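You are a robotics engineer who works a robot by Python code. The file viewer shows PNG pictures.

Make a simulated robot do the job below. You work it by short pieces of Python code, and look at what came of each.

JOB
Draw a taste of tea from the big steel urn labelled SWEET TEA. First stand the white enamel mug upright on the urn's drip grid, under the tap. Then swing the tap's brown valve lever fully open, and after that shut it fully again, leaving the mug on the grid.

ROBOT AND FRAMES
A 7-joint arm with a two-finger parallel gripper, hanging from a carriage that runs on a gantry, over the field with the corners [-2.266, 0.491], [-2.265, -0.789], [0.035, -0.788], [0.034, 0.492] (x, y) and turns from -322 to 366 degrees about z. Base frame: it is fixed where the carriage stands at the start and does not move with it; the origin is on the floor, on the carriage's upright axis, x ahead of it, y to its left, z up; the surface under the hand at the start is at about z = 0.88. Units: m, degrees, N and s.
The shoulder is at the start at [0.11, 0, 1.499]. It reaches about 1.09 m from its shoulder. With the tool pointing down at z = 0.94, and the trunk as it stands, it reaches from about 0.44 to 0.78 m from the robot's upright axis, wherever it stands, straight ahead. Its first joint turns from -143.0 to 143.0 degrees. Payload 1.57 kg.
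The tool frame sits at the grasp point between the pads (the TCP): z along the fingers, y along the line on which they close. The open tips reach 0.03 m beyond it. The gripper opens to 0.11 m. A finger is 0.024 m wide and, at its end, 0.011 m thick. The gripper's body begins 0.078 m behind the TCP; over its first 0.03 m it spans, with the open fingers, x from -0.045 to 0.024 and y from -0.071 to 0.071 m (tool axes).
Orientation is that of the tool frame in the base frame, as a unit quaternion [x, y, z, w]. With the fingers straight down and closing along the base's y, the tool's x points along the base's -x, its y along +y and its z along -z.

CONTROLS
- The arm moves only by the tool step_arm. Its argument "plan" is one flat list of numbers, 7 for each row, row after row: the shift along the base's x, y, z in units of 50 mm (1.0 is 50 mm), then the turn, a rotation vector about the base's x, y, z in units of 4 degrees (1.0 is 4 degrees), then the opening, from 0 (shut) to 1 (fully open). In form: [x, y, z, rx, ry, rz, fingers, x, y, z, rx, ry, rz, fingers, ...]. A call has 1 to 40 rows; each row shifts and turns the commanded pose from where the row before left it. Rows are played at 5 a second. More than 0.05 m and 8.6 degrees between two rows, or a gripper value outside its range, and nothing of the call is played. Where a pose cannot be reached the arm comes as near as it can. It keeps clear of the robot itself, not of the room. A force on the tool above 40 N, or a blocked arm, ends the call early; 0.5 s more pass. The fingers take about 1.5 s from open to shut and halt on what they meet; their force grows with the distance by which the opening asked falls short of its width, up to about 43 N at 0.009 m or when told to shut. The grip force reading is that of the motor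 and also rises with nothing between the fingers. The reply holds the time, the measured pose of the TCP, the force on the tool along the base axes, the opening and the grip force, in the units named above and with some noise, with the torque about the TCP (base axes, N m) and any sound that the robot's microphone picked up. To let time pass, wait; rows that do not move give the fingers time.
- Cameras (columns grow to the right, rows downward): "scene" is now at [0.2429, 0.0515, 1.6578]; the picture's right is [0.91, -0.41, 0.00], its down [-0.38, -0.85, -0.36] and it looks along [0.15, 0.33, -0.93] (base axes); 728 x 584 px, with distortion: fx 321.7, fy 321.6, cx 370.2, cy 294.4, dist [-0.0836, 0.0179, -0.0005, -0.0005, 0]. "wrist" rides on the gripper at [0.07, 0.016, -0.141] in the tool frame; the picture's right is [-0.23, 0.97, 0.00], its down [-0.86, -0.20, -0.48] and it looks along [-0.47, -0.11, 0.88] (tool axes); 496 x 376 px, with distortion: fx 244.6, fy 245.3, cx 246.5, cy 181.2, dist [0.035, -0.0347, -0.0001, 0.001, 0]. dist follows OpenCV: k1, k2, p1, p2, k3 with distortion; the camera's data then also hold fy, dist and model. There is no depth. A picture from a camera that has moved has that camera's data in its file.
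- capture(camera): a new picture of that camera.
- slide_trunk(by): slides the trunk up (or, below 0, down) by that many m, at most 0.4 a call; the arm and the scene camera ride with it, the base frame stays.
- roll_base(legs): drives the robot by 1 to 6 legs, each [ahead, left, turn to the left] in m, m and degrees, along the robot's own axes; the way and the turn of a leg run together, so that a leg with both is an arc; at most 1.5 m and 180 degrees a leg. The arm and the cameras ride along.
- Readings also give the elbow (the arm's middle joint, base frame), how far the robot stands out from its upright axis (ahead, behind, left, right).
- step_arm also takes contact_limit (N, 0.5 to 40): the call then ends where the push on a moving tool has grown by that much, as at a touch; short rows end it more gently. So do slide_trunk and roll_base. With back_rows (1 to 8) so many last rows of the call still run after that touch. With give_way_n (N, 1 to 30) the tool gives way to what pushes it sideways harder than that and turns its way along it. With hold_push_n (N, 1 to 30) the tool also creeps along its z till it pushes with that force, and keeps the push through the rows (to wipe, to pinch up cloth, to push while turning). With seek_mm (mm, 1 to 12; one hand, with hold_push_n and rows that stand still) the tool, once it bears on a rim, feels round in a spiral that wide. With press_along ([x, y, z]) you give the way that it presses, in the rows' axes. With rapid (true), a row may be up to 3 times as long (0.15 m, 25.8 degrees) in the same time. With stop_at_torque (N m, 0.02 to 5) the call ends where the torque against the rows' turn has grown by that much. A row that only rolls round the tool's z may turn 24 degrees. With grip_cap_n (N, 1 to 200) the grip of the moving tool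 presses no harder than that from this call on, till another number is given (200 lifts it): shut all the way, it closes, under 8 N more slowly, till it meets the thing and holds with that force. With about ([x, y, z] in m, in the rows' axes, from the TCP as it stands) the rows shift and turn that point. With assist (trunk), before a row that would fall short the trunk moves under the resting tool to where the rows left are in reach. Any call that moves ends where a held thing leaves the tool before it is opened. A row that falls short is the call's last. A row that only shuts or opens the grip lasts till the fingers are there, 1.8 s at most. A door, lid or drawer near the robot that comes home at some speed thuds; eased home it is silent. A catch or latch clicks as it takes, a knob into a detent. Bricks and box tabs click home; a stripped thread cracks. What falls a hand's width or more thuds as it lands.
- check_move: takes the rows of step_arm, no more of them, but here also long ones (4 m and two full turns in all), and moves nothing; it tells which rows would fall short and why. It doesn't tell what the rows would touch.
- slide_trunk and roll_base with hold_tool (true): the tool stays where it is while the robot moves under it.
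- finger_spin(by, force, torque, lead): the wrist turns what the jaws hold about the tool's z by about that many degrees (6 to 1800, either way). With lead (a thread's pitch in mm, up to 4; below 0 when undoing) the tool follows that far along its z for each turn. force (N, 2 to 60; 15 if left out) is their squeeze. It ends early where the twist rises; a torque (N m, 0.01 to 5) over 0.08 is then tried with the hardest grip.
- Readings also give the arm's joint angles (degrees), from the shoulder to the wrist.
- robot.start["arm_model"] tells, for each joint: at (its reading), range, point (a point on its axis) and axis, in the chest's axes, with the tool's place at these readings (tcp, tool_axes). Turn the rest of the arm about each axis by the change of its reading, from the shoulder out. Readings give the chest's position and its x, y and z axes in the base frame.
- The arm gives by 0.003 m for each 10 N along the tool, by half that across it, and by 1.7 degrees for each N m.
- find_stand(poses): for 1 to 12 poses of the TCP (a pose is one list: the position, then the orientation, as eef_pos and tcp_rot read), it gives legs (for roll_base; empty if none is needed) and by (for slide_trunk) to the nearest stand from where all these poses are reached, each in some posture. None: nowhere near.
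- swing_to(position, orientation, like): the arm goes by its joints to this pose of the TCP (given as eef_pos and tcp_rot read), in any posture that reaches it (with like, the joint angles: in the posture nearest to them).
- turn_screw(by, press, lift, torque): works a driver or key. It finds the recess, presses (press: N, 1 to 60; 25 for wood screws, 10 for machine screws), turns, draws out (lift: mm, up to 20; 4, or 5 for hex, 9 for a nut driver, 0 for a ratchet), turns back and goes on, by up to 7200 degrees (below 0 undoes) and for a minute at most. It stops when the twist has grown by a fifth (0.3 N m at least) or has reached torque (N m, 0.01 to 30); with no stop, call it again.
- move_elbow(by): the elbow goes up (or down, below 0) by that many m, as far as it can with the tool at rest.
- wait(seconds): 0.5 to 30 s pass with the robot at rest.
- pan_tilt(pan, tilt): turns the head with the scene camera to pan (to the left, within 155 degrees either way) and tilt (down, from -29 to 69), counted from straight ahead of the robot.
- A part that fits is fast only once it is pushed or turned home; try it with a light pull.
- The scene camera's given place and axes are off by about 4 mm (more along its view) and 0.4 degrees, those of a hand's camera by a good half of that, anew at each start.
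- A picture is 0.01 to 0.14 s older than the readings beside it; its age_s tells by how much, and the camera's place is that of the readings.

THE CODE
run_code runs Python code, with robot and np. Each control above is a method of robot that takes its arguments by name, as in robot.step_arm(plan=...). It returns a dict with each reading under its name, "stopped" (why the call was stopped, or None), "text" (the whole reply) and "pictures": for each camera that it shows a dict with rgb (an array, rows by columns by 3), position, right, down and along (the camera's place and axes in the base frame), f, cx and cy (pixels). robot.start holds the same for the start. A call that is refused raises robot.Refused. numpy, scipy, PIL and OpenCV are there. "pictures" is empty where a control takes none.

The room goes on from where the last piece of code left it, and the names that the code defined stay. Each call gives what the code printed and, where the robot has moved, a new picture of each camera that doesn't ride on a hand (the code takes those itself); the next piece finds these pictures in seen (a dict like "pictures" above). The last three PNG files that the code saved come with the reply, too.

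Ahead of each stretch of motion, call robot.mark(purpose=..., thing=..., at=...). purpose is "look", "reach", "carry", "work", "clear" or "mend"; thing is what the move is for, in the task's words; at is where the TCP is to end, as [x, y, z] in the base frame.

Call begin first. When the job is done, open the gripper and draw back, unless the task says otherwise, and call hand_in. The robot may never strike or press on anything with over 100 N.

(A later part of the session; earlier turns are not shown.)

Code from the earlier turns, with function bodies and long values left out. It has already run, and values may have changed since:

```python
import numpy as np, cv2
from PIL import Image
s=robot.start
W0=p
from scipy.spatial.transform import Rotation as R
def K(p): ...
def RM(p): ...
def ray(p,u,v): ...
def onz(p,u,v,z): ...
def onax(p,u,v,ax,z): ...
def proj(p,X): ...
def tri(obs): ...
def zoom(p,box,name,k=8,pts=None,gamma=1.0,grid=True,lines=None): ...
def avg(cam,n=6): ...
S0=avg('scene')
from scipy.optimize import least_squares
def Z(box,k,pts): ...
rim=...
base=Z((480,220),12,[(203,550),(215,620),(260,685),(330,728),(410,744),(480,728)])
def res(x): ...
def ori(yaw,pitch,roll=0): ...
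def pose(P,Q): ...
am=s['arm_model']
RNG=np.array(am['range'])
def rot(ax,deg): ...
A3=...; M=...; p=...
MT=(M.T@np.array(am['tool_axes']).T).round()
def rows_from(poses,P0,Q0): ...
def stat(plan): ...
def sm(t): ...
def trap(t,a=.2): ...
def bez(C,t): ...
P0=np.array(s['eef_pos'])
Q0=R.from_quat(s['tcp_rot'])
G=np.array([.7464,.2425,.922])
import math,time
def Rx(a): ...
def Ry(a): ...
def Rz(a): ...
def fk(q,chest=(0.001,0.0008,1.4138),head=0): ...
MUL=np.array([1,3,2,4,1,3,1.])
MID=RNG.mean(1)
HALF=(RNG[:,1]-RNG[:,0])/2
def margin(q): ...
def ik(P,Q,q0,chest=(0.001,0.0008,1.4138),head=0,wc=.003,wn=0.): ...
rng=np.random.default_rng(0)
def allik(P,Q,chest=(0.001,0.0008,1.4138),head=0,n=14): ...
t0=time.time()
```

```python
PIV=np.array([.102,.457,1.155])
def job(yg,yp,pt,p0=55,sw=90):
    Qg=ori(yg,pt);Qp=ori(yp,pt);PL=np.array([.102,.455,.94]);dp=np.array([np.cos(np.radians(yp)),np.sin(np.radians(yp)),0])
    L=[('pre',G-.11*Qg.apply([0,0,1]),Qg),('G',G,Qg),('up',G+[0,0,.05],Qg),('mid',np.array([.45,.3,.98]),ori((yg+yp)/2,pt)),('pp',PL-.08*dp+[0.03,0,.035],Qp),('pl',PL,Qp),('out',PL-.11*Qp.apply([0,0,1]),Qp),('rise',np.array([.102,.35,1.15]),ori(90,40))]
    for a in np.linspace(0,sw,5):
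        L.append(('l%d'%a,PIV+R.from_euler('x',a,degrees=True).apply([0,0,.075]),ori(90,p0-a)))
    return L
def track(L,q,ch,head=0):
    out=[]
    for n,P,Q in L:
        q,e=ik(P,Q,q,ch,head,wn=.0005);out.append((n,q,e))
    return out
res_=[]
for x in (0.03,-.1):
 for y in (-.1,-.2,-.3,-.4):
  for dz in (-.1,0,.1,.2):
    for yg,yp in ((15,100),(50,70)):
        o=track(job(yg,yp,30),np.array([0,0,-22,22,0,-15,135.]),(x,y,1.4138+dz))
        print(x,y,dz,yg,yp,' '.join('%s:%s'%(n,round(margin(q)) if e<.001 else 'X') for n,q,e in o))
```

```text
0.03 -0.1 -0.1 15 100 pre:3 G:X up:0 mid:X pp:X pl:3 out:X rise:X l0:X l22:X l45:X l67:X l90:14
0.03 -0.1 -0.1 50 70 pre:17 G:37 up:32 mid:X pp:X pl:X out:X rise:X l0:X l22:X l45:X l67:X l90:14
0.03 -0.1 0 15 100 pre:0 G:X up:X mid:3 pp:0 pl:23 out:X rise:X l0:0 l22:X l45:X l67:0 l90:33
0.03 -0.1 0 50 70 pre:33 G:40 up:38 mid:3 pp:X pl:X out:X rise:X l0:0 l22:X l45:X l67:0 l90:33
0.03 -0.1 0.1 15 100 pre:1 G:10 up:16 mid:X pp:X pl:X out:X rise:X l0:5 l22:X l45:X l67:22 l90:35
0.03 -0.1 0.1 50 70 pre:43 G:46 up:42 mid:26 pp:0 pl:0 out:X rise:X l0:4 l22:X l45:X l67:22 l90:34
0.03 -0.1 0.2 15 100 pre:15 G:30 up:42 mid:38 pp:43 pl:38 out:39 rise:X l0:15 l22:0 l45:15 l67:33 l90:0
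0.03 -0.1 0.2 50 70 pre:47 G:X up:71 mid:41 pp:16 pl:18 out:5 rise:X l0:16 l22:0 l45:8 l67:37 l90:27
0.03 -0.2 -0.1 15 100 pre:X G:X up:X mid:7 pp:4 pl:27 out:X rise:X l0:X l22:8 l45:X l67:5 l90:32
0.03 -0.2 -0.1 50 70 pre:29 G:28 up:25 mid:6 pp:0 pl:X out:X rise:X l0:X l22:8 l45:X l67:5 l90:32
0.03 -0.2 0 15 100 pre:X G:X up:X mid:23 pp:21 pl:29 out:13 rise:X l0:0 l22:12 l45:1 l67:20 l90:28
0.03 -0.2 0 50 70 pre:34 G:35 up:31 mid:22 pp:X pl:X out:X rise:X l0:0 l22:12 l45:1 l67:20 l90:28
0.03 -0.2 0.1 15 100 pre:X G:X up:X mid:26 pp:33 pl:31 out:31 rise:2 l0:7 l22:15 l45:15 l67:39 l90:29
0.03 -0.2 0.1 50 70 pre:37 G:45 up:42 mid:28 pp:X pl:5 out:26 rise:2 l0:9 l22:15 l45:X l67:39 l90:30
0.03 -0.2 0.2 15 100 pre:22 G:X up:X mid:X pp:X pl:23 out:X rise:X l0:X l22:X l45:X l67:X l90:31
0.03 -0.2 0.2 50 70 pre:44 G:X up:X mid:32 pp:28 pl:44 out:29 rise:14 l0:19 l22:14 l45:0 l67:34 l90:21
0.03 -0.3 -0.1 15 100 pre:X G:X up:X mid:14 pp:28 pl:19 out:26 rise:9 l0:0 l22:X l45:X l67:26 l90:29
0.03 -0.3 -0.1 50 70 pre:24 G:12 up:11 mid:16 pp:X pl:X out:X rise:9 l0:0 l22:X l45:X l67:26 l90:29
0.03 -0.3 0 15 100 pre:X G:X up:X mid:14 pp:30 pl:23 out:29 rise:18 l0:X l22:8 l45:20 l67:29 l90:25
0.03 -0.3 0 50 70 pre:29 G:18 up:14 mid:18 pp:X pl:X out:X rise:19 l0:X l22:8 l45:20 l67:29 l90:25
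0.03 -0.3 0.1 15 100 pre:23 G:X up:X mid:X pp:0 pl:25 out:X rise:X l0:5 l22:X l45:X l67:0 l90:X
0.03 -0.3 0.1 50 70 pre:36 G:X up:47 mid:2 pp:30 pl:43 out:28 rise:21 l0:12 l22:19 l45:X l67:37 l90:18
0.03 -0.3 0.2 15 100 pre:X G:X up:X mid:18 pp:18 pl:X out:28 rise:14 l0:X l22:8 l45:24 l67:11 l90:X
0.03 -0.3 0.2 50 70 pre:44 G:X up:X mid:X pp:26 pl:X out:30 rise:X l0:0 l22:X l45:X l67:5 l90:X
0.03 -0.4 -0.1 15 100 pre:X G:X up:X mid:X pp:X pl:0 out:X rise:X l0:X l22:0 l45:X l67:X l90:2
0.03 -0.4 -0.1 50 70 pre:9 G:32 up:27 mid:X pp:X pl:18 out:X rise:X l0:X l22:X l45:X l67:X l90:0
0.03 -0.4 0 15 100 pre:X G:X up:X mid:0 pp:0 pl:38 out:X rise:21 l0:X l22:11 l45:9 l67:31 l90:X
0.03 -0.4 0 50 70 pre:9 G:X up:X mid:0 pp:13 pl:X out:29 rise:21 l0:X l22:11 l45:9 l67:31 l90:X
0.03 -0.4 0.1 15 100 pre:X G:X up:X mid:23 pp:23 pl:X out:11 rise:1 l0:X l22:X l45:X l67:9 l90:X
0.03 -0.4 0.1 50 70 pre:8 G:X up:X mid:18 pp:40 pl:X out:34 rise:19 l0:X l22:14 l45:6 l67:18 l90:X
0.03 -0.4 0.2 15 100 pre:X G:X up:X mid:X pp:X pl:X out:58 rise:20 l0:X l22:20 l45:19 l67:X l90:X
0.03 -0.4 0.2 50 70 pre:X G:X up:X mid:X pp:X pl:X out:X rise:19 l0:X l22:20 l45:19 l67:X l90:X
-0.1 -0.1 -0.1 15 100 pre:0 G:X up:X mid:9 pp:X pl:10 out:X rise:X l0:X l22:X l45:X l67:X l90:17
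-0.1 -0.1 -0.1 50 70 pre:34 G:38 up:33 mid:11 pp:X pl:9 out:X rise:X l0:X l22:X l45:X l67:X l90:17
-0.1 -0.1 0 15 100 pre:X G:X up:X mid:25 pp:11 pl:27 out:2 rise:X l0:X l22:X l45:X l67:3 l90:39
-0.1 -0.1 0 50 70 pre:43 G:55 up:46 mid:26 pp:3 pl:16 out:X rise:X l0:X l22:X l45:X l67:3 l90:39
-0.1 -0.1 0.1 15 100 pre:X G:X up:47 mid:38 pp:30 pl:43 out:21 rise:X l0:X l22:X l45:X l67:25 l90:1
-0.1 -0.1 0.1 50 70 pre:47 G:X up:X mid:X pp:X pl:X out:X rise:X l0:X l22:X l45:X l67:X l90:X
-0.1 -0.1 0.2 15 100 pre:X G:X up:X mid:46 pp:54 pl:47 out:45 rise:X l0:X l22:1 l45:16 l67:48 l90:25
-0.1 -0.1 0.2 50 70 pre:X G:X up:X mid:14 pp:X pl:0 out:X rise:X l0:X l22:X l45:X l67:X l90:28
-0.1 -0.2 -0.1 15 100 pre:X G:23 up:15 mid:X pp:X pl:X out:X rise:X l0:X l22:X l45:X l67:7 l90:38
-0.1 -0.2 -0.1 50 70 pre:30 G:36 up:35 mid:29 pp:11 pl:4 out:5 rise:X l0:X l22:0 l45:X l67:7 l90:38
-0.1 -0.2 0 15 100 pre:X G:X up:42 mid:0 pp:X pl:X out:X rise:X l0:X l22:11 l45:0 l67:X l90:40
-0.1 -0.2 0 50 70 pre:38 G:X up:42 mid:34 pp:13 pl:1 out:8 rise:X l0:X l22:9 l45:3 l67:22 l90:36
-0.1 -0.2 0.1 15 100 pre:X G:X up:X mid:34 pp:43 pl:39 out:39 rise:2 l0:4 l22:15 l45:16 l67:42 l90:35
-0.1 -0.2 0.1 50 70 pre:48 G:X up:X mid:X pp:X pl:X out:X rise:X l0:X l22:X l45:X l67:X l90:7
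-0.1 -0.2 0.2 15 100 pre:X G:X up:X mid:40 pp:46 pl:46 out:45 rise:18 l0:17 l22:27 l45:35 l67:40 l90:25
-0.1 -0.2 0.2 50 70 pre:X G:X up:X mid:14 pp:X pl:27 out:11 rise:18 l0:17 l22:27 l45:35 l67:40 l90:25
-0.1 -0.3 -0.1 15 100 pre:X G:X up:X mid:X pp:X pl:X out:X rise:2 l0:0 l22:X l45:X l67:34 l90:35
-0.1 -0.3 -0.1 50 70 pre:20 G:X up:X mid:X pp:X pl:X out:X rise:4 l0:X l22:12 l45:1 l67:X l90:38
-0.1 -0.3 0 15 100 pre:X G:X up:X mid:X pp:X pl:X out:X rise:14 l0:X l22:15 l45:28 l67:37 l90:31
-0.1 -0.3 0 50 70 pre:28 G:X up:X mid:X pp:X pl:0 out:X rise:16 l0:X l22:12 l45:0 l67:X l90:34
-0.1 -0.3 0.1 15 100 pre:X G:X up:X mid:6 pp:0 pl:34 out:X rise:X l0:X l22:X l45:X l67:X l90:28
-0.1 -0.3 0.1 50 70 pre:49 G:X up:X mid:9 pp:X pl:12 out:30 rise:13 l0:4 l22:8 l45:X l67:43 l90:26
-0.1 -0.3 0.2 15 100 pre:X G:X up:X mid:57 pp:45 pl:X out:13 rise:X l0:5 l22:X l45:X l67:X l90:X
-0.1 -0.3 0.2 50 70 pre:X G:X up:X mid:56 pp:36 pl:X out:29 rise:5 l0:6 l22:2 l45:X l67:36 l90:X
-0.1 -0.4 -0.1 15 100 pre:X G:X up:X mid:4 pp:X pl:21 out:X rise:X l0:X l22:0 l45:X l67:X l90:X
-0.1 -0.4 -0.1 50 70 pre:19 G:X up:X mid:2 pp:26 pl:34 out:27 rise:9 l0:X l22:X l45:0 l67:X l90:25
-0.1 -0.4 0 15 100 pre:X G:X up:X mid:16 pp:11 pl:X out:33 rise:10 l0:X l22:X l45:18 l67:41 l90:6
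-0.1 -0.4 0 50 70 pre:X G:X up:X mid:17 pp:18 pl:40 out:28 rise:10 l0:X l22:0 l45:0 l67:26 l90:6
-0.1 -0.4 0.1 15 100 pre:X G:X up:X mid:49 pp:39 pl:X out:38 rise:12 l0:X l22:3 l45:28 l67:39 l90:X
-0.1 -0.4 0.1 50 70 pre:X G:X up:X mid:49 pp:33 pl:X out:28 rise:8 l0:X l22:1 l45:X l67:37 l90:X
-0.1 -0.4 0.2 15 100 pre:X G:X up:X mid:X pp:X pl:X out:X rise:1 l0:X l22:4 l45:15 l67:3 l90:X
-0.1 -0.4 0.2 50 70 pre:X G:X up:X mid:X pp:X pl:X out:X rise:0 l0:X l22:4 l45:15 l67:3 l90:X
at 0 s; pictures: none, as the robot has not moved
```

```python
def ik2(P,Q,q,ch=(0.001,0.0008,1.4138),head=0):
    q,e=ik(P,Q,q,ch,head,wc=.004,wn=.0005)
    return ik(P,Q,q,ch,head,wc=0,wn=.0005)
def job(yg,yp,pt,p0=55,sw=90,ro=180):
    Qg=ori(yg,pt,ro);Qp=ori(yp,pt,ro);PL=np.array([.102,.455,.94]);dp=np.array([np.cos(np.radians(yp)),np.sin(np.radians(yp)),0])
    L=[('pre',G-.11*Qg.apply([0,0,1]),Qg),('G',G,Qg),('up',G+[0,0,.05],Qg),('mid',np.array([.45,.3,.98]),ori((yg+yp)/2,pt,ro)),('pp',PL-.08*dp+[0.03,0,.035],Qp),('pl',PL,Qp),('out',PL-.11*Qp.apply([0,0,1]),Qp),('rise',np.array([.102,.35,1.15]),ori(90,40,ro))]
    for a in np.linspace(0,sw,5):
        L.append(('l%d'%a,PIV+R.from_euler('x',a,degrees=True).apply([0,0,.075]),ori(90,p0-a,ro)))
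    return L
def track(L,q,ch,head=0):
    out=[]
    for n,P,Q in L:
        q,e=ik2(P,Q,q,ch,head);out.append((n,q,e))
    return out
for x in (0.0,-.1):
 for y in (-.1,-.2,-.3,-.4):
  for dz in (0,.1,.2):
    for yg,yp in ((25,105),(55,80)):
        o=track(job(yg,yp,40,45),np.array([-30,0,0,22,0,-15,0.]),(x,y,1.4138+dz))
        print(x,y,dz,yg,yp,' '.join('%s:%s'%(n,round(margin(q)) if e<.001 else 'X') for n,q,e in o))
```

```text
0.0 -0.1 0 25 105 pre:32 G:52 up:48 mid:9 pp:3 pl:22 out:X rise:X l0:0 l22:X l45:X l67:12 l90:52
0.0 -0.1 0 55 80 pre:40 G:53 up:48 mid:11 pp:X pl:22 out:X rise:X l0:1 l22:X l45:X l67:12 l90:52
0.0 -0.1 0.1 25 105 pre:49 G:60 up:57 mid:28 pp:22 pl:40 out:12 rise:X l0:0 l22:X l45:3 l67:35 l90:43
0.0 -0.1 0.1 55 80 pre:48 G:69 up:61 mid:29 pp:17 pl:39 out:10 rise:X l0:0 l22:X l45:3 l67:35 l90:43
0.0 -0.1 0.2 25 105 pre:61 G:X up:33 mid:X pp:X pl:X out:X rise:X l0:X l22:X l45:X l67:X l90:X
0.0 -0.1 0.2 55 80 pre:63 G:X up:63 mid:51 pp:41 pl:42 out:34 rise:X l0:7 l22:4 l45:25 l67:56 l90:11
0.0 -0.2 0 25 105 pre:43 G:56 up:53 mid:26 pp:25 pl:46 out:18 rise:X l0:1 l22:4 l45:7 l67:31 l90:51
0.0 -0.2 0 55 80 pre:44 G:62 up:55 mid:28 pp:20 pl:38 out:16 rise:X l0:3 l22:5 l45:7 l67:31 l90:52
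0.0 -0.2 0.1 25 105 pre:52 G:63 up:59 mid:43 pp:41 pl:50 out:32 rise:0 l0:12 l22:12 l45:22 l67:53 l90:38
0.0 -0.2 0.1 55 80 pre:55 G:56 up:63 mid:44 pp:39 pl:41 out:32 rise:1 l0:14 l22:12 l45:23 l67:53 l90:38
0.0 -0.2 0.2 25 105 pre:61 G:X up:X mid:8 pp:6 pl:23 out:X rise:X l0:X l22:X l45:X l67:10 l90:X
0.0 -0.2 0.2 55 80 pre:68 G:X up:X mid:0 pp:0 pl:17 out:X rise:X l0:X l22:X l45:X l67:10 l90:X
0.0 -0.3 0 25 105 pre:50 G:46 up:51 mid:42 pp:36 pl:46 out:29 rise:16 l0:15 l22:35 l45:33 l67:52 l90:50
0.0 -0.3 0 55 80 pre:49 G:46 up:51 mid:41 pp:37 pl:42 out:35 rise:16 l0:15 l22:35 l45:33 l67:52 l90:50
0.0 -0.3 0.1 25 105 pre:58 G:X up:X mid:0 pp:0 pl:42 out:47 rise:29 l0:26 l22:41 l45:46 l67:50 l90:X
0.0 -0.3 0.1 55 80 pre:65 G:X up:X mid:X pp:X pl:7 out:X rise:X l0:X l22:X l45:X l67:X l90:X
0.0 -0.3 0.2 25 105 pre:62 G:X up:X mid:33 pp:48 pl:X out:59 rise:40 l0:39 l22:43 l45:58 l67:51 l90:X
0.0 -0.3 0.2 55 80 pre:62 G:X up:X mid:18 pp:13 pl:X out:2 rise:X l0:X l22:X l45:X l67:X l90:X
0.0 -0.4 0 25 105 pre:52 G:X up:X mid:7 pp:8 pl:X out:45 rise:27 l0:27 l22:42 l45:45 l67:47 l90:X
0.0 -0.4 0 55 80 pre:58 G:X up:X mid:9 pp:0 pl:X out:3 rise:X l0:X l22:X l45:X l67:4 l90:X
0.0 -0.4 0.1 25 105 pre:X G:X up:X mid:45 pp:47 pl:X out:47 rise:39 l0:36 l22:44 l45:46 l67:48 l90:X
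0.0 -0.4 0.1 55 80 pre:52 G:X up:X mid:28 pp:25 pl:X out:12 rise:X l0:X l22:0 l45:39 l67:48 l90:X
0.0 -0.4 0.2 25 105 pre:X G:X up:X mid:X pp:X pl:X out:44 rise:0 l0:38 l22:45 l45:46 l67:X l90:X
0.0 -0.4 0.2 55 80 pre:X G:X up:X mid:X pp:X pl:X out:46 rise:0 l0:X l22:7 l45:43 l67:X l90:X
-0.1 -0.1 0 25 105 pre:46 G:61 up:62 mid:31 pp:15 pl:30 out:5 rise:X l0:5 l22:X l45:X l67:16 l90:54
-0.1 -0.1 0 55 80 pre:43 G:44 up:50 mid:33 pp:X pl:20 out:X rise:X l0:5 l22:X l45:X l67:16 l90:54
-0.1 -0.1 0.1 25 105 pre:61 G:X up:56 mid:46 pp:32 pl:48 out:21 rise:X l0:5 l22:X l45:7 l67:38 l90:42
-0.1 -0.1 0.1 55 80 pre:56 G:X up:X mid:X pp:X pl:X out:X rise:X l0:X l22:X l45:X l67:X l90:3
-0.1 -0.1 0.2 25 105 pre:70 G:X up:X mid:1 pp:X pl:12 out:X rise:X l0:X l22:X l45:X l67:X l90:5
-0.1 -0.1 0.2 55 80 pre:X G:X up:X mid:2 pp:X pl:3 out:X rise:X l0:X l22:X l45:X l67:X l90:5
-0.1 -0.2 0 25 105 pre:53 G:X up:44 mid:44 pp:36 pl:47 out:27 rise:0 l0:5 l22:10 l45:11 l67:35 l90:61
-0.1 -0.2 0 55 80 pre:51 G:X up:X mid:X pp:X pl:X out:X rise:X l0:0 l22:9 l45:11 l67:35 l90:61
-0.1 -0.2 0.1 25 105 pre:63 G:X up:X mid:X pp:X pl:0 out:X rise:X l0:10 l22:16 l45:25 l67:55 l90:36
-0.1 -0.2 0.1 55 80 pre:59 G:X up:X mid:X pp:X pl:X out:X rise:X l0:10 l22:16 l45:25 l67:55 l90:36
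-0.1 -0.2 0.2 25 105 pre:52 G:X up:X mid:14 pp:6 pl:29 out:3 rise:X l0:X l22:X l45:X l67:17 l90:X
-0.1 -0.2 0.2 55 80 pre:X G:X up:X mid:13 pp:2 pl:19 out:X rise:X l0:X l22:X l45:X l67:5 l90:X
-0.1 -0.3 0 25 105 pre:54 G:X up:X mid:X pp:X pl:9 out:X rise:11 l0:15 l22:32 l45:35 l67:44 l90:4
-0.1 -0.3 0 55 80 pre:49 G:X up:X mid:0 pp:X pl:1 out:X rise:X l0:0 l22:X l45:X l67:21 l90:X
-0.1 -0.3 0.1 25 105 pre:X G:X up:X mid:15 pp:1 pl:46 out:45 rise:25 l0:25 l22:43 l45:49 l67:33 l90:X
-0.1 -0.3 0.1 55 80 pre:X G:X up:X mid:14 pp:X pl:29 out:X rise:X l0:X l22:X l45:X l67:8 l90:X
-0.1 -0.3 0.2 25 105 pre:X G:X up:X mid:47 pp:38 pl:X out:40 rise:X l0:X l22:0 l45:47 l67:52 l90:X
-0.1 -0.3 0.2 55 80 pre:X G:X up:X mid:60 pp:47 pl:X out:46 rise:43 l0:39 l22:48 l45:54 l67:4 l90:X
-0.1 -0.4 0 25 105 pre:X G:X up:X mid:32 pp:46 pl:X out:48 rise:26 l0:25 l22:45 l45:48 l67:27 l90:X
-0.1 -0.4 0 55 80 pre:X G:X up:X mid:40 pp:44 pl:X out:43 rise:26 l0:25 l22:45 l45:48 l67:27 l90:X
-0.1 -0.4 0.1 25 105 pre:X G:X up:X mid:29 pp:34 pl:X out:36 rise:X l0:1 l22:0 l45:17 l67:X l90:X
-0.1 -0.4 0.1 55 80 pre:X G:X up:X mid:42 pp:31 pl:X out:X rise:X l0:X l22:X l45:38 l67:2 l90:X
-0.1 -0.4 0.2 25 105 pre:X G:X up:X mid:X pp:X pl:X out:X rise:0 l0:4 l22:12 l45:60 l67:X l90:X
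-0.1 -0.4 0.2 55 80 pre:X G:X up:X mid:X pp:X pl:X out:44 rise:2 l0:37 l22:48 l45:39 l67:X l90:X
at 0 s; pictures: none, as the robot has not moved
```

```python
robot.mark(purpose='reach',thing='white enamel mug',at=[0.746,0.243,0.922])
r=robot.roll_base(legs=[[0,-0.29,0]]);print(r['text'])
S1=avg('scene');W1=avg('wrist',3)
print(S1['position'])
zoom(S1,(120,60,300,240),'b.png',6,gamma=.6)
zoom(S1,(425,140,505,220),'a.png',12)
Image.fromarray(W1['rgb']).resize((992,752),Image.LANCZOS).save('w.png')
```

```text
t: 2.1
eef_pos: [0.3377, 0.2492, 1.0005]
tcp_rot: [-0.005, 1.0, 0.0, 0.0]
force: [0.4, 0.1, -0.8]
wrist_torque: [-0.02, -0.01, -0.02]
width: 0.1099
grip_force: 0.0
joint angles: [68.2, -16.7, -36.1, -12.7, 43.8, 39.3, -111.3]
elbow: [0.2587, 0.0505, 1.2338]
trunk travel left (down, up): [-0.352, 0.243]
robot x, y, heading: [-0.0037, -0.2902, 0.1]
stands out: [0.399, 0.14, 0.606, 0.1]
chest position: [0.0009, -0.288, 1.4137]
chest axes: [[1.0, 0.0077, 0.0], [-0.0077, 1.0, 0.0001], [0.0, -0.0001, 1.0]]
head pan, tilt: [66.1, 68.8]
[ 0.2434 -0.2342  1.6578]
at 2 s; pictures: scene, b.png, a.png, w.png
```

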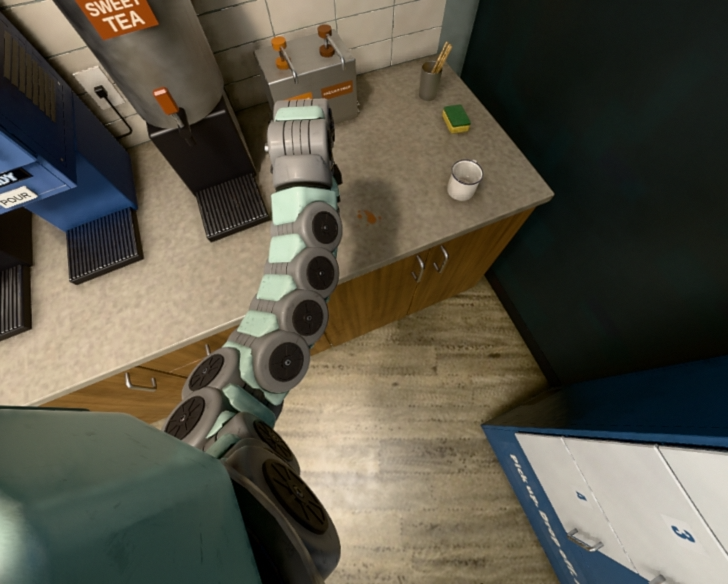

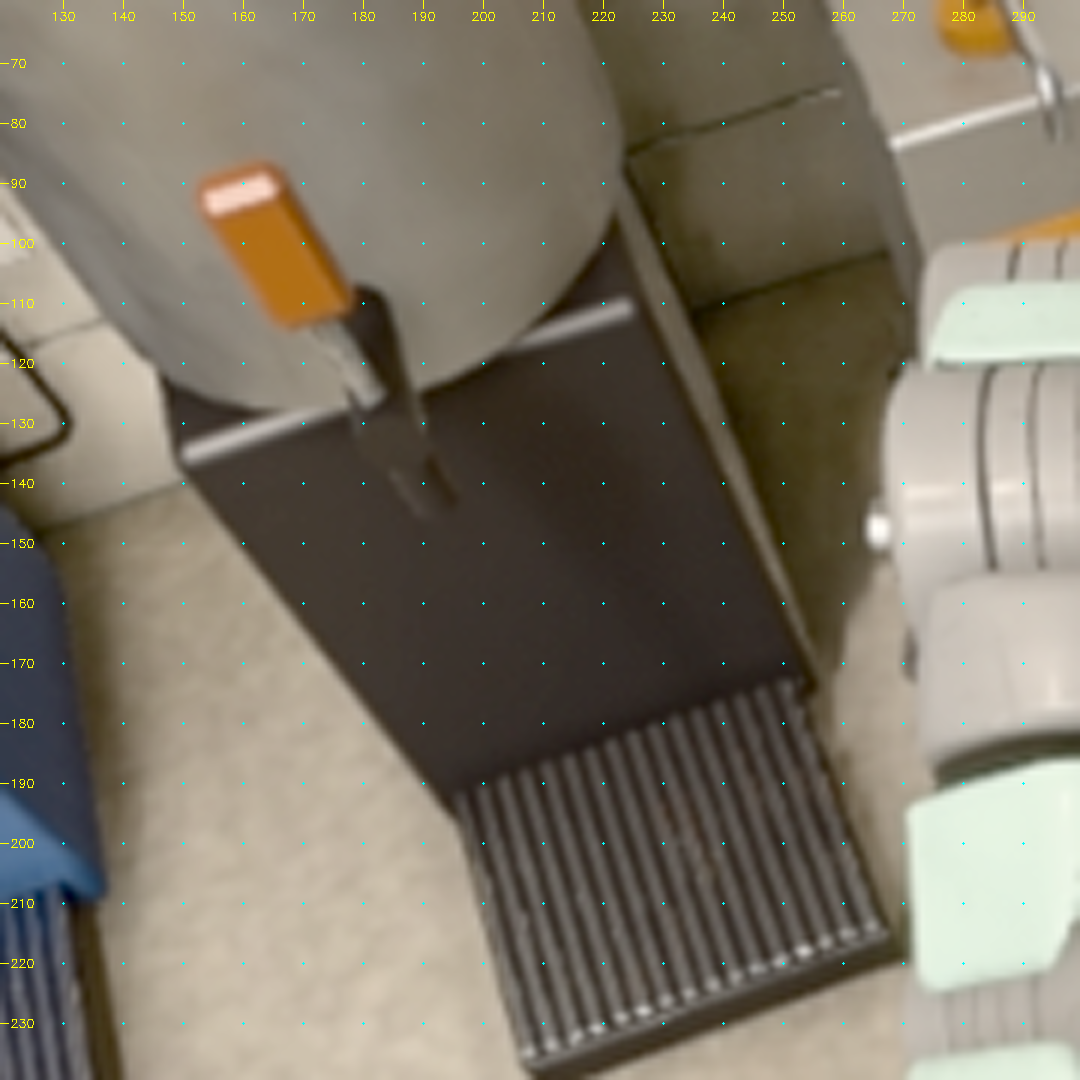

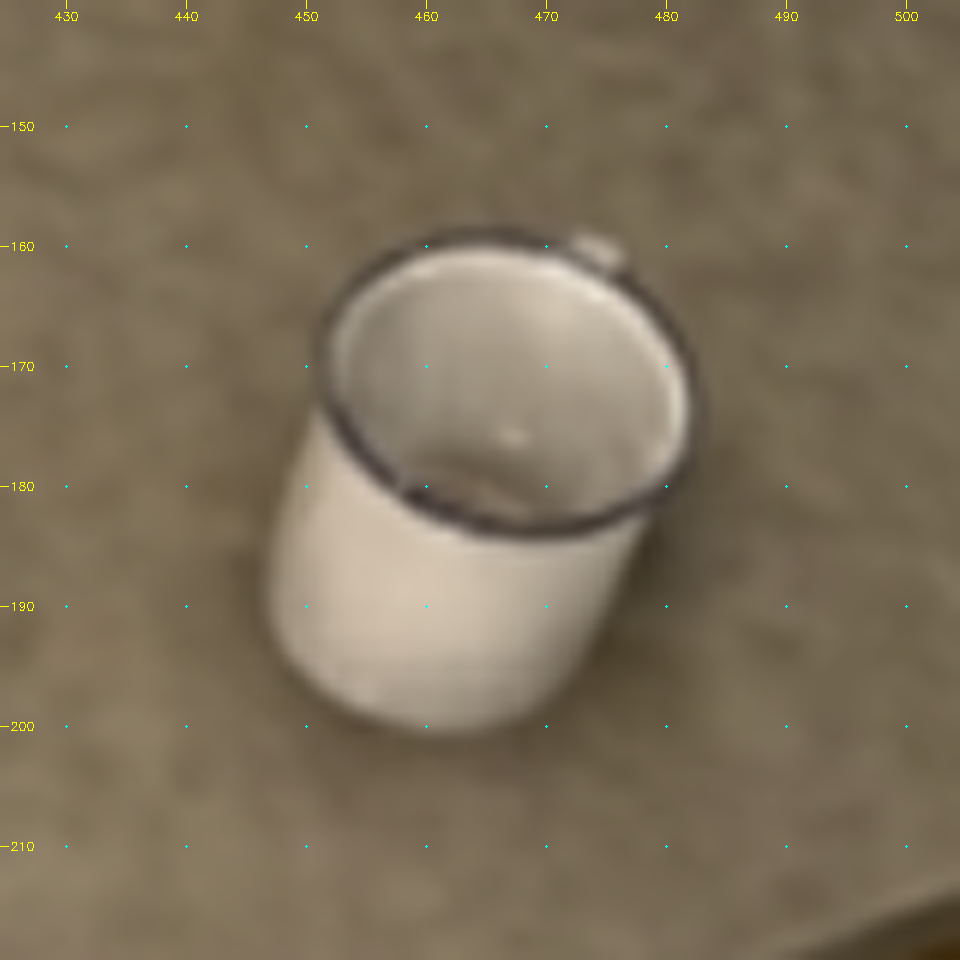

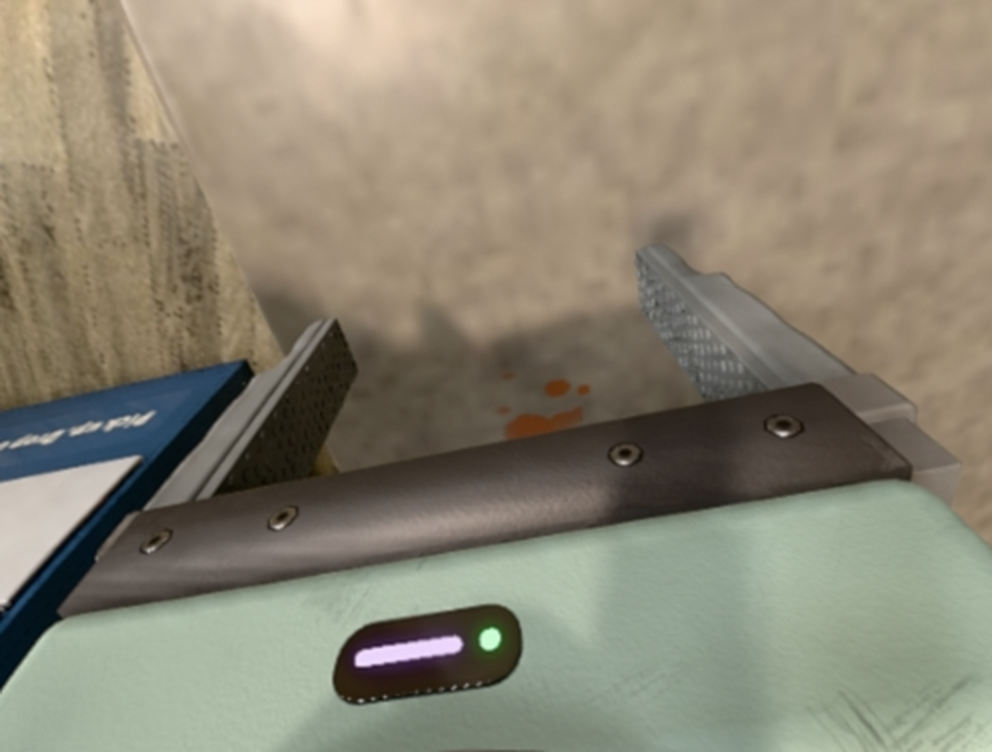

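```python
print('stain',tri([(W0,141/2-.5,467/2-.5),(W1,557/2-.5,388/2-.5)]),tri([(W0,166/2-.5,468/2-.5),(W1,584/2-.5,390/2-.5)]))
def z0(x,y): return (S0,)+Z((140,160),6,[(x,y)])[0]
def z1(x,y): return (S1,)+Z((120,60),6,[(x,y)])[0]
for n,a,b in (('lever hl',(263,266),(240,193)),('paddle bottom',(352,370),(318,320)),('stem end',(406,432),(373,400)),('spout',(478,520),(440,513)),('pedL',(166,420),(184,457)),('pedR',(686,226),(632,304)),('gridBL',(463,686),(459,797)),('gridFL',(563,1018),(527,1055)),('root',(388,257),(366,285))):
    print(n,tri([z0(*a),z1(*b)]))
rim1=Z((425,140),12,[(480,226),(400,246),(345,290),(315,360),(330,430),(390,495),(460,530),(540,543),(620,528),(685,480),(706,400),(685,330),(640,280),(560,238)])
base1=Z((425,140),12,[(268,600),(290,665),(350,715),(440,738),(510,724),(560,685)])
def res(x):
    cx,cy,zt,r,r2,zb=x
    return [np.linalg.norm(onz(S,u,v,zt)[:2]-[cx,cy])-r for S,rr in((S0,rim),(S1,rim1)) for u,v in rr]+[np.linalg.norm(onz(S,u,v,zb)[:2]-[cx,cy])-r2 for S,rr in((S0,base),(S1,base1)) for u,v in rr]
f=least_squares(res,[.75,.24,.96,.04,.04,.88]);print(f.x,np.abs(f.fun).max())
print('handle',tri([(S0,529.5,237.3),(S1,474.3,159.8)]))
for z in (.89,.9,.91): print(z,[onz(*z1(*a),z) for a in ((527,1055),(878,930),(793,683),(459,797),(690,840))])
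print(onz(*z1(893,955),.88))
P0=np.array(r['eef_pos']);Q0=R.from_quat(r['tcp_rot']);ch=r['chest position']
for yaw in (20,35,55):
    Qg=ori(yaw,40,180);pre=G-.11*Qg.apply([0,0,1]);N=14
    ps=[]
    for i in range(1,N+1):
        t=trap(i/N);ps.append((bez([P0,pre],t),R.from_rotvec((Qg*Q0.inv()).as_rotvec()*t)*Q0,1))
    ps+=[(pre+(G-pre)*k/4,Qg,1) for k in (1,2,3,4)]
    pl=rows_from(ps,P0,Q0)
    print(yaw,stat(pl),robot.check_move(plan=pl)['text'])
    q=np.array(r['joint angles'])
    for P,Q,g in ps[::2]+ps[-1:]:
        q,e=ik2(P,Q,q,ch);print('    ',q.round(),round(e,4),round(margin(q)))
    print([q.round() for q in allik(pre,Qg,ch)])
```

```text
stain (array([0.4299, 0.2692, 0.8845]), [0.0005, 0.0005]) (array([0.4347, 0.2852, 0.8846]), [0.0003, 0.0003])
lever hl (array([0.1029, 0.4452, 1.2623]), [0.0004, 0.0004])
paddle bottom (array([0.1029, 0.445 , 1.2154]), [0.0008, 0.0008])
stem end (array([0.1032, 0.4469, 1.1807]), [0.0001, 0.0001])
spout (array([0.1023, 0.4471, 1.129 ]), [0.0003, 0.0003])
pedL (array([0.0084, 0.5395, 1.1182]), [0.0005, 0.0005])
pedR (array([0.1949, 0.5348, 1.1239]), [0.0004, 0.0004])
gridBL (array([0.0185, 0.5307, 0.9124]), [0.0006, 0.0006])
gridFL (array([0.0202, 0.3675, 0.9143]), [0.0012, 0.0012])
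root (array([0.1097, 0.5179, 1.175 ]), [0.0006, 0.0006])
[0.7434 0.2413 0.966  0.0461 0.0393 0.8852] 0.0014086720750672715
handle (array([0.7943, 0.2791, 0.9539]), [0.0004, 0.0004])
0.89 [array([0.0116, 0.3875, 0.89  ]), array([0.1855, 0.3855, 0.89  ]), array([0.1873, 0.5518, 0.89  ]), array([0.011 , 0.5539, 0.89  ]), array([0.1141, 0.4765, 0.89  ])]
0.9 [array([0.0146, 0.3794, 0.9   ]), array([0.1863, 0.3774, 0.9   ]), array([0.188 , 0.5416, 0.9   ]), array([0.014 , 0.5436, 0.9   ]), array([0.1158, 0.4672, 0.9   ])]
0.91 [array([0.0177, 0.3713, 0.91  ]), array([0.187 , 0.3693, 0.91  ]), array([0.1888, 0.5314, 0.91  ]), array([0.0171, 0.5334, 0.91  ]), array([0.1175, 0.458 , 0.91  ])]
[0.1874 0.3765 0.88  ]
20 (18, np.float64(0.029599772193566555), np.float64(4.769148680019206)) every row is in reach
     [  67.  -17.  -36.  -12.   41.   39. -113.] 0.0016 0
     [  70.  -16.  -36.  -13.   40.   38. -116.] 0.0 0
     [  73.  -14.  -36.  -14.   37.   36. -120.] 0.0 0
     [  75.  -13.  -36.  -14.   33.   33. -125.] 0.0 0
     [  79.  -12.  -35.  -14.   28.   29. -129.] 0.0 2
     [  82.  -12.  -34.  -14.   22.   25. -134.] 0.0 5
     [  85.  -12.  -32.  -12.   17.   21. -137.] 0.0 8
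     [  89.  -15.  -28.  -10.    9.   18. -142.] 0.0 16
     [ 106.  -19.  -17.   -5.  -11.   13. -143.] 0.0 14
     [ 122.  -22.   -7.   -2.  -30.   11. -133.] 0.0 5
[array([-38.,  13., -12.,  18., -41., -23.,  25.]), array([-30.,  13., -19.,  17., -50., -21.,  25.]), array([ -25.,   13.,  -22.,   16.,  125.,   21., -155.]), array([-98.,  34.,  36., -11.,  78.,   4., -83.]), array([ -95.,   12.,   32.,   12., -164.,   21., -138.])]
35 (18, np.float64(0.03073139689986333), np.float64(5.363533323338405)) would fall short: row 7, 8 (row 7: joint 3, 4 at its end (1 is at the shoulder); short by 0.021 m and 4.0 degrees; another posture of the arm reaches the last pose; with assist the robot looks for a place from which the rows are in reach)
     [  67.  -17.  -36.  -12.   42.   39. -113.] 0.0019 0
     [  73.  -15.  -36.  -15.   44.   38. -115.] 0.0 0
     [  79.  -13.  -36.  -17.   44.   36. -121.] 0.0 0
     [  83.  -12.  -36.  -17.   41.   33. -129.] 0.0031 0
     [  87.  -10.  -36.  -17.   40.   29. -136.] 0.0034 0
     [  92.   -9.  -35.  -17.   38.   24. -144.] 0.0 1
     [  95.   -9.  -34.  -15.   37.   19. -154.] 0.0 5
     [  96.  -12.  -30.  -12.   32.   17. -162.] 0.0 10
     [ 112.  -17.  -17.   -9.   15.   14. -172.] 0.0 0
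     [ 126.  -19.   -8.   -7.    3.   12. -172.] 0.0 0
[array([-46.,  12.,   3.,  21.,  -3., -24.,   9.]), array([-24.,  11., -18.,  20., -29., -22.,  -4.]), array([ -70.,   10.,   25.,   18., -155.,   21., -157.]), array([  96.,   -9.,  -33.,  -15.,   37.,   19., -155.])]
55 (18, np.float64(0.03288575598851575), np.float64(6.481124855223503)) would fall short: row 5, 6, 7, 8, 9, 10, 12 (row 5: joint 3, 4 at its end (1 is at the shoulder); short by 0.032 m and 7.0 degrees; another posture of the arm reaches the last pose; with assist the robot looks for a place from which the rows are in reach)
     [  68.  -17.  -36.  -12.   42.   39. -113.] 0.0021 0
     [  75.  -14.  -36.  -16.   48.   38. -116.] 0.0 0
     [  82.  -13.  -36.  -17.   48.   36. -127.] 0.0056 0
     [  88.  -12.  -36.  -17.   49.   32. -141.] 0.0123 0
     [  95.  -10.  -36.  -17.   53.   27. -155.] 0.01 0
     [ 105.   -9.  -34.  -17.   56.   22. -172.] 0.0006 0
     [ 106.   -8.  -33.  -17.   53.   17. -172.] 0.0331 0
     [ 106.   -9.  -30.  -16.   43.   16. -172.] 0.0464 0
     [ 112.  -13.  -19.  -13.   20.   14. -172.] 0.0643 0
     [ 141.  -24.    2.    2.  -16.    4. -172.] 0.0544 0
[array([-52.,  12.,  19.,  18.,  44., -21., -15.]), array([ -59.,   12.,   24.,   17., -128.,   20.,  165.]), array([ 98., -11., -36., -10.,  74.,  17., 155.]), array([  2.,  11., -27.,  16., 164.,  22., 142.]), array([  11.,   37.,  -36.,  -15.,  143.,   -5., -125.]), array([ 11.,  37., -36., -15., -37.,   5.,  54.])]
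at 2 s; pictures: scene
```

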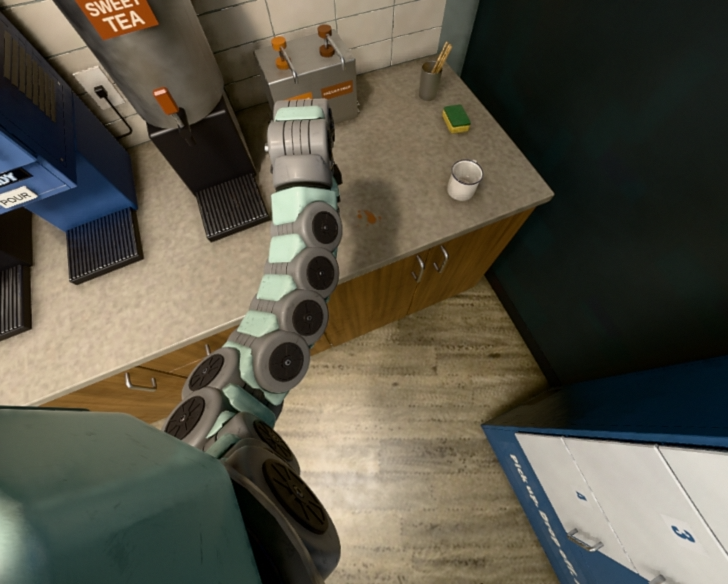

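```python
G=np.array([.7434,.2413,.926]);q0=np.array(r['joint angles'])
def ikfix(P,Q,q,j,val,ch):
    Mt=Q.as_matrix()
    def rr(q):
        p,M,_=fk(q,ch);return np.r_[p-P,.15*(M-Mt).ravel(),(q[j]-val)*.01]
    f=least_squares(rr,np.clip(q,RNG[:,0]+.01,RNG[:,1]-.01),bounds=(RNG[:,0],RNG[:,1]),x_scale=HALF,max_nfev=60);return f.x,np.linalg.norm(f.fun)
def simswing(q0,q1,ch,pr=False):
    Ps=np.array([fk(q0+(q1-q0)*t,ch)[0] for t in np.linspace(0,1,21)])
    d=Ps[-1]-Ps[0];tt=np.clip((Ps-Ps[0])@d/(d@d),0,1);dev=np.linalg.norm(Ps-Ps[0]-np.outer(tt,d),axis=1).max()
    if pr: print(Ps[::2])
    return round(dev,3),round(Ps[:,2].min(),3),round(Ps[:,2].max(),3),round(np.linalg.norm(np.diff(Ps,axis=0),axis=1).sum(),3),round(np.linalg.norm(Ps-G,axis=1).min(),3)
for yaw in (20,35,55):
    Qg=ori(yaw,40,180);pre=G-.13*Qg.apply([0,0,1])
    for q in (np.array([-38.,13,-12,18,-41,-23,25]),np.array([-25.,13,-22,16,125,21,-155])):
        for j3 in (0,-10,-20,-26,-30,-33,-35.5):
            q,e=ikfix(pre,Qg,q,2,j3,ch)
            if e<.001: print(yaw,q.round(),simswing(q0,q,ch))
```

```text
20 [-53.  12.  -0.  21. -25. -26.  28.] (np.float64(0.458), np.float64(0.572), np.float64(1.01), np.float64(1.167), np.float64(0.108))
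20 [-43.  12. -10.  21. -39. -25.  23.] (np.float64(0.352), np.float64(0.658), np.float64(1.01), np.float64(0.881), np.float64(0.108))
20 [-31.  12. -20.  19. -52. -23.  21.] (np.float64(0.242), np.float64(0.762), np.float64(1.01), np.float64(0.645), np.float64(0.111))
20 [-23.  12. -26.  17. -61. -21.  21.] (np.float64(0.18), np.float64(0.824), np.float64(1.01), np.float64(0.556), np.float64(0.115))
20 [-16.  11. -30.  16. -68. -20.  23.] (np.float64(0.148), np.float64(0.861), np.float64(1.01), np.float64(0.533), np.float64(0.118))
20 [-11.  11. -33.  14. -73. -20.  25.] (np.float64(0.132), np.float64(0.886), np.float64(1.01), np.float64(0.543), np.float64(0.122))
20 [ -6.  10. -35.  13. -78. -19.  28.] (np.float64(0.124), np.float64(0.906), np.float64(1.01), np.float64(0.57), np.float64(0.125))
20 [ -53.   12.   -0.   21.  155.   26. -152.] (np.float64(0.704), np.float64(0.594), np.float64(1.01), np.float64(1.911), np.float64(0.13))
20 [ -43.   12.  -10.   21.  141.   25. -157.] (np.float64(0.615), np.float64(0.602), np.float64(1.01), np.float64(1.651), np.float64(0.13))
20 [ -31.   12.  -20.   19.  128.   23. -159.] (np.float64(0.518), np.float64(0.627), np.float64(1.01), np.float64(1.382), np.float64(0.13))
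20 [ -23.   12.  -26.   17.  119.   21. -159.] (np.float64(0.456), np.float64(0.652), np.float64(1.01), np.float64(1.213), np.float64(0.13))
20 [ -16.   11.  -30.   16.  112.   20. -157.] (np.float64(0.412), np.float64(0.673), np.float64(1.01), np.float64(1.095), np.float64(0.13))
20 [ -11.   11.  -33.   14.  107.   20. -155.] (np.float64(0.378), np.float64(0.692), np.float64(1.01), np.float64(1.004), np.float64(0.13))
20 [  -6.   10.  -35.   13.  102.   19. -152.] (np.float64(0.349), np.float64(0.71), np.float64(1.01), np.float64(0.925), np.float64(0.13))
35 [-43.  11.  -0.  24.  -7. -26.   7.] (np.float64(0.476), np.float64(0.568), np.float64(1.01), np.float64(1.217), np.float64(0.114))
35 [-35.  11. -10.  23. -19. -25.  -1.] (np.float64(0.373), np.float64(0.647), np.float64(1.01), np.float64(0.943), np.float64(0.11))
35 [-25.  10. -20.  22. -32. -23.  -8.] (np.float64(0.273), np.float64(0.736), np.float64(1.01), np.float64(0.709), np.float64(0.109))
35 [-18.  10. -26.  21. -40. -21. -11.] (np.float64(0.215), np.float64(0.792), np.float64(1.01), np.float64(0.597), np.float64(0.108))
35 [-12.   9. -30.  19. -46. -20. -12.] (np.float64(0.179), np.float64(0.828), np.float64(1.01), np.float64(0.539), np.float64(0.107))
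35 [ -8.   8. -33.  18. -50. -19. -12.] (np.float64(0.152), np.float64(0.853), np.float64(1.01), np.float64(0.507), np.float64(0.109))
35 [ -3.   8. -35.  17. -54. -19. -12.] (np.float64(0.131), np.float64(0.876), np.float64(1.01), np.float64(0.49), np.float64(0.112))
55 [-30.  12.   0.  22.  20. -26. -21.] (np.float64(0.502), np.float64(0.551), np.float64(1.01), np.float64(1.299), np.float64(0.121))
55 [-20.  11. -10.  22.   6. -26. -29.] (np.float64(0.397), np.float64(0.627), np.float64(1.01), np.float64(1.019), np.float64(0.114))
55 [-10.  11. -20.  21.  -7. -26. -36.] (np.float64(0.296), np.float64(0.715), np.float64(1.01), np.float64(0.777), np.float64(0.108))
55 [ -3.  10. -26.  19. -15. -25. -40.] (np.float64(0.236), np.float64(0.771), np.float64(1.01), np.float64(0.656), np.float64(0.099))
55 [  3.  10. -30.  18. -21. -24. -42.] (np.float64(0.197), np.float64(0.809), np.float64(1.01), np.float64(0.587), np.float64(0.092))
55 [  8.   9. -33.  17. -25. -23. -43.] (np.float64(0.168), np.float64(0.837), np.float64(1.01), np.float64(0.544), np.float64(0.086))
55 [ 12.   9. -35.  16. -29. -22. -43.] (np.float64(0.144), np.float64(0.861), np.float64(1.01), np.float64(0.515), np.float64(0.083))
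at 2 s; pictures: none, as the robot has not moved
```

```python
def sw_res(q,yaw,pr=False):
    Qg=ori(yaw,40,180);pre=G-.14*Qg.apply([0,0,1])
    F=[fk(q0+(q-q0)*t,ch) for t in np.linspace(0,1,13)]
    Ps=np.array([f[0] for f in F]);M=F[-1][1]
    rv=R.from_matrix(M@Qg.as_matrix().T).as_rotvec()
    if pr:
        for f in F: print('   ',f[0],f[1][:,2].round(2),f[1][:,0].round(2))
        print(np.degrees(rv))
    return np.r_[np.diff(Ps,axis=0).ravel()*2,(Ps[-1]-pre)*1.,rv*.12,10*np.maximum(0,.975-Ps[:,2]),.05*max(0,11-q[3])]
lo=RNG[:,0]+1;hi=RNG[:,1]-1
sols={}
for yaw in (5,15,25):
    f=least_squares(sw_res,[-6,10,-34,13,-78,-19,28],bounds=(lo,hi),x_scale=HALF,args=(yaw,))
    print(yaw,f.x.round(1),f.cost,simswing(q0,f.x,ch));sw_res(f.x,yaw,True);sols[yaw]=f.x
print(robot.check_move(plan=[0,0,0,0,0,0,1]).keys())
```

```text
5 [ 45.6 -23.  -35.    8.6 -79.4  16.  -53.3] 0.04416637684948507 (np.float64(0.091), np.float64(0.971), np.float64(1.013), np.float64(0.38), np.float64(0.219))
    [0.3414 0.2474 1.0006] [ 0.  0. -1.] [-1. -0. -0.]
    [0.3856 0.2394 0.9879] [ 0.11 -0.02 -0.99] [-0.98  0.19 -0.11]
    [0.4268 0.2222 0.978 ] [ 0.22 -0.07 -0.97] [-0.91  0.35 -0.23]
    [0.4635 0.1986 0.9723] [ 0.33 -0.14 -0.93] [-0.81  0.46 -0.36]
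    [0.4948 0.1726 0.9718] [ 0.44 -0.22 -0.87] [-0.71  0.51 -0.49]
    [0.5205 0.148  0.9765] [ 0.54 -0.3  -0.79] [-0.6   0.52 -0.61]
    [0.5407 0.1284 0.9853] [ 0.64 -0.35 -0.69] [-0.5   0.5  -0.71]
    [0.5554 0.1169 0.9962] [ 0.72 -0.38 -0.58] [-0.41  0.44 -0.8 ]
    [0.5646 0.1153 1.0063] [ 0.8  -0.37 -0.47] [-0.34  0.36 -0.87]
    [0.5677 0.1241 1.0123] [ 0.87 -0.32 -0.37] [-0.29  0.28 -0.92]
    [0.5635 0.142  1.0109] [ 0.92 -0.23 -0.3 ] [-0.26  0.18 -0.95]
    [0.5509 0.1664 0.9995] [ 0.96 -0.12 -0.26] [-0.26  0.07 -0.96]
    [0.5284 0.1932 0.9768] [ 0.96  0.01 -0.27] [-0.27 -0.04 -0.96]
[ -0.6403 -24.353   -3.2896]
15 [ 46.3 -23.  -35.    8.7 -79.6  16.  -58.2] 0.044241504024193565 (np.float64(0.089), np.float64(0.971), np.float64(1.013), np.float64(0.383), np.float64(0.217))
    [0.3414 0.2474 1.0006] [ 0.  0. -1.] [-1. -0. -0.]
    [0.3862 0.2391 0.9879] [ 0.11 -0.02 -0.99] [-0.98  0.19 -0.11]
    [0.4279 0.2213 0.9779] [ 0.22 -0.07 -0.97] [-0.91  0.34 -0.23]
    [0.465  0.1973 0.9722] [ 0.33 -0.14 -0.93] [-0.82  0.44 -0.36]
    [0.4967 0.1707 0.9718] [ 0.44 -0.22 -0.87] [-0.72  0.49 -0.49]
    [0.5227 0.1454 0.9764] [ 0.54 -0.3  -0.79] [-0.62  0.5  -0.61]
    [0.5432 0.1252 0.9853] [ 0.63 -0.36 -0.69] [-0.52  0.46 -0.72]
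    [0.5583 0.1132 0.9962] [ 0.72 -0.39 -0.58] [-0.43  0.4  -0.81]
    [0.5678 0.1111 1.0063] [ 0.8  -0.38 -0.47] [-0.36  0.32 -0.88]
    [0.5713 0.1194 1.0123] [ 0.87 -0.33 -0.37] [-0.31  0.22 -0.93]
    [0.5678 0.137  1.0109] [ 0.92 -0.24 -0.3 ] [-0.28  0.11 -0.95]
    [0.5558 0.1611 0.9995] [ 0.96 -0.13 -0.26] [-0.27 -0.01 -0.96]
    [0.5341 0.1877 0.9767] [ 0.96 -0.   -0.27] [-0.27 -0.13 -0.96]
[ -3.2032 -25.0006 -11.3984]
25 [ 47.1 -23.  -35.    8.7 -79.7  16.  -63.3] 0.045239260001528274 (np.float64(0.087), np.float64(0.971), np.float64(1.012), np.float64(0.387), np.float64(0.214))
    [0.3414 0.2474 1.0006] [ 0.  0. -1.] [-1. -0. -0.]
    [0.3869 0.2387 0.9878] [ 0.11 -0.02 -0.99] [-0.98  0.18 -0.11]
    [0.4293 0.2205 0.9779] [ 0.22 -0.07 -0.97] [-0.92  0.32 -0.23]
    [0.467  0.1958 0.9722] [ 0.33 -0.15 -0.93] [-0.83  0.42 -0.36]
    [0.4991 0.1686 0.9717] [ 0.44 -0.23 -0.87] [-0.73  0.47 -0.49]
    [0.5256 0.1427 0.9764] [ 0.54 -0.3  -0.79] [-0.63  0.47 -0.61]
    [0.5465 0.1218 0.9853] [ 0.63 -0.36 -0.69] [-0.54  0.43 -0.72]
    [0.562  0.1091 0.9962] [ 0.72 -0.39 -0.58] [-0.46  0.36 -0.81]
    [0.572  0.1064 1.0063] [ 0.8  -0.38 -0.47] [-0.39  0.27 -0.88]
    [0.576  0.1142 1.0122] [ 0.87 -0.34 -0.37] [-0.34  0.16 -0.93]
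    [0.5731 0.1313 1.0107] [ 0.92 -0.25 -0.3 ] [-0.3   0.04 -0.95]
    [0.5619 0.1551 0.9991] [ 0.95 -0.14 -0.26] [-0.28 -0.09 -0.96]
    [0.5409 0.1815 0.976 ] [ 0.96 -0.01 -0.27] [-0.27 -0.21 -0.94]
[ -5.8225 -26.1306 -19.4493]
dict_keys(['stopped', 'text', 'every row is in reach', 'pictures'])
at 2 s; pictures: scene
```

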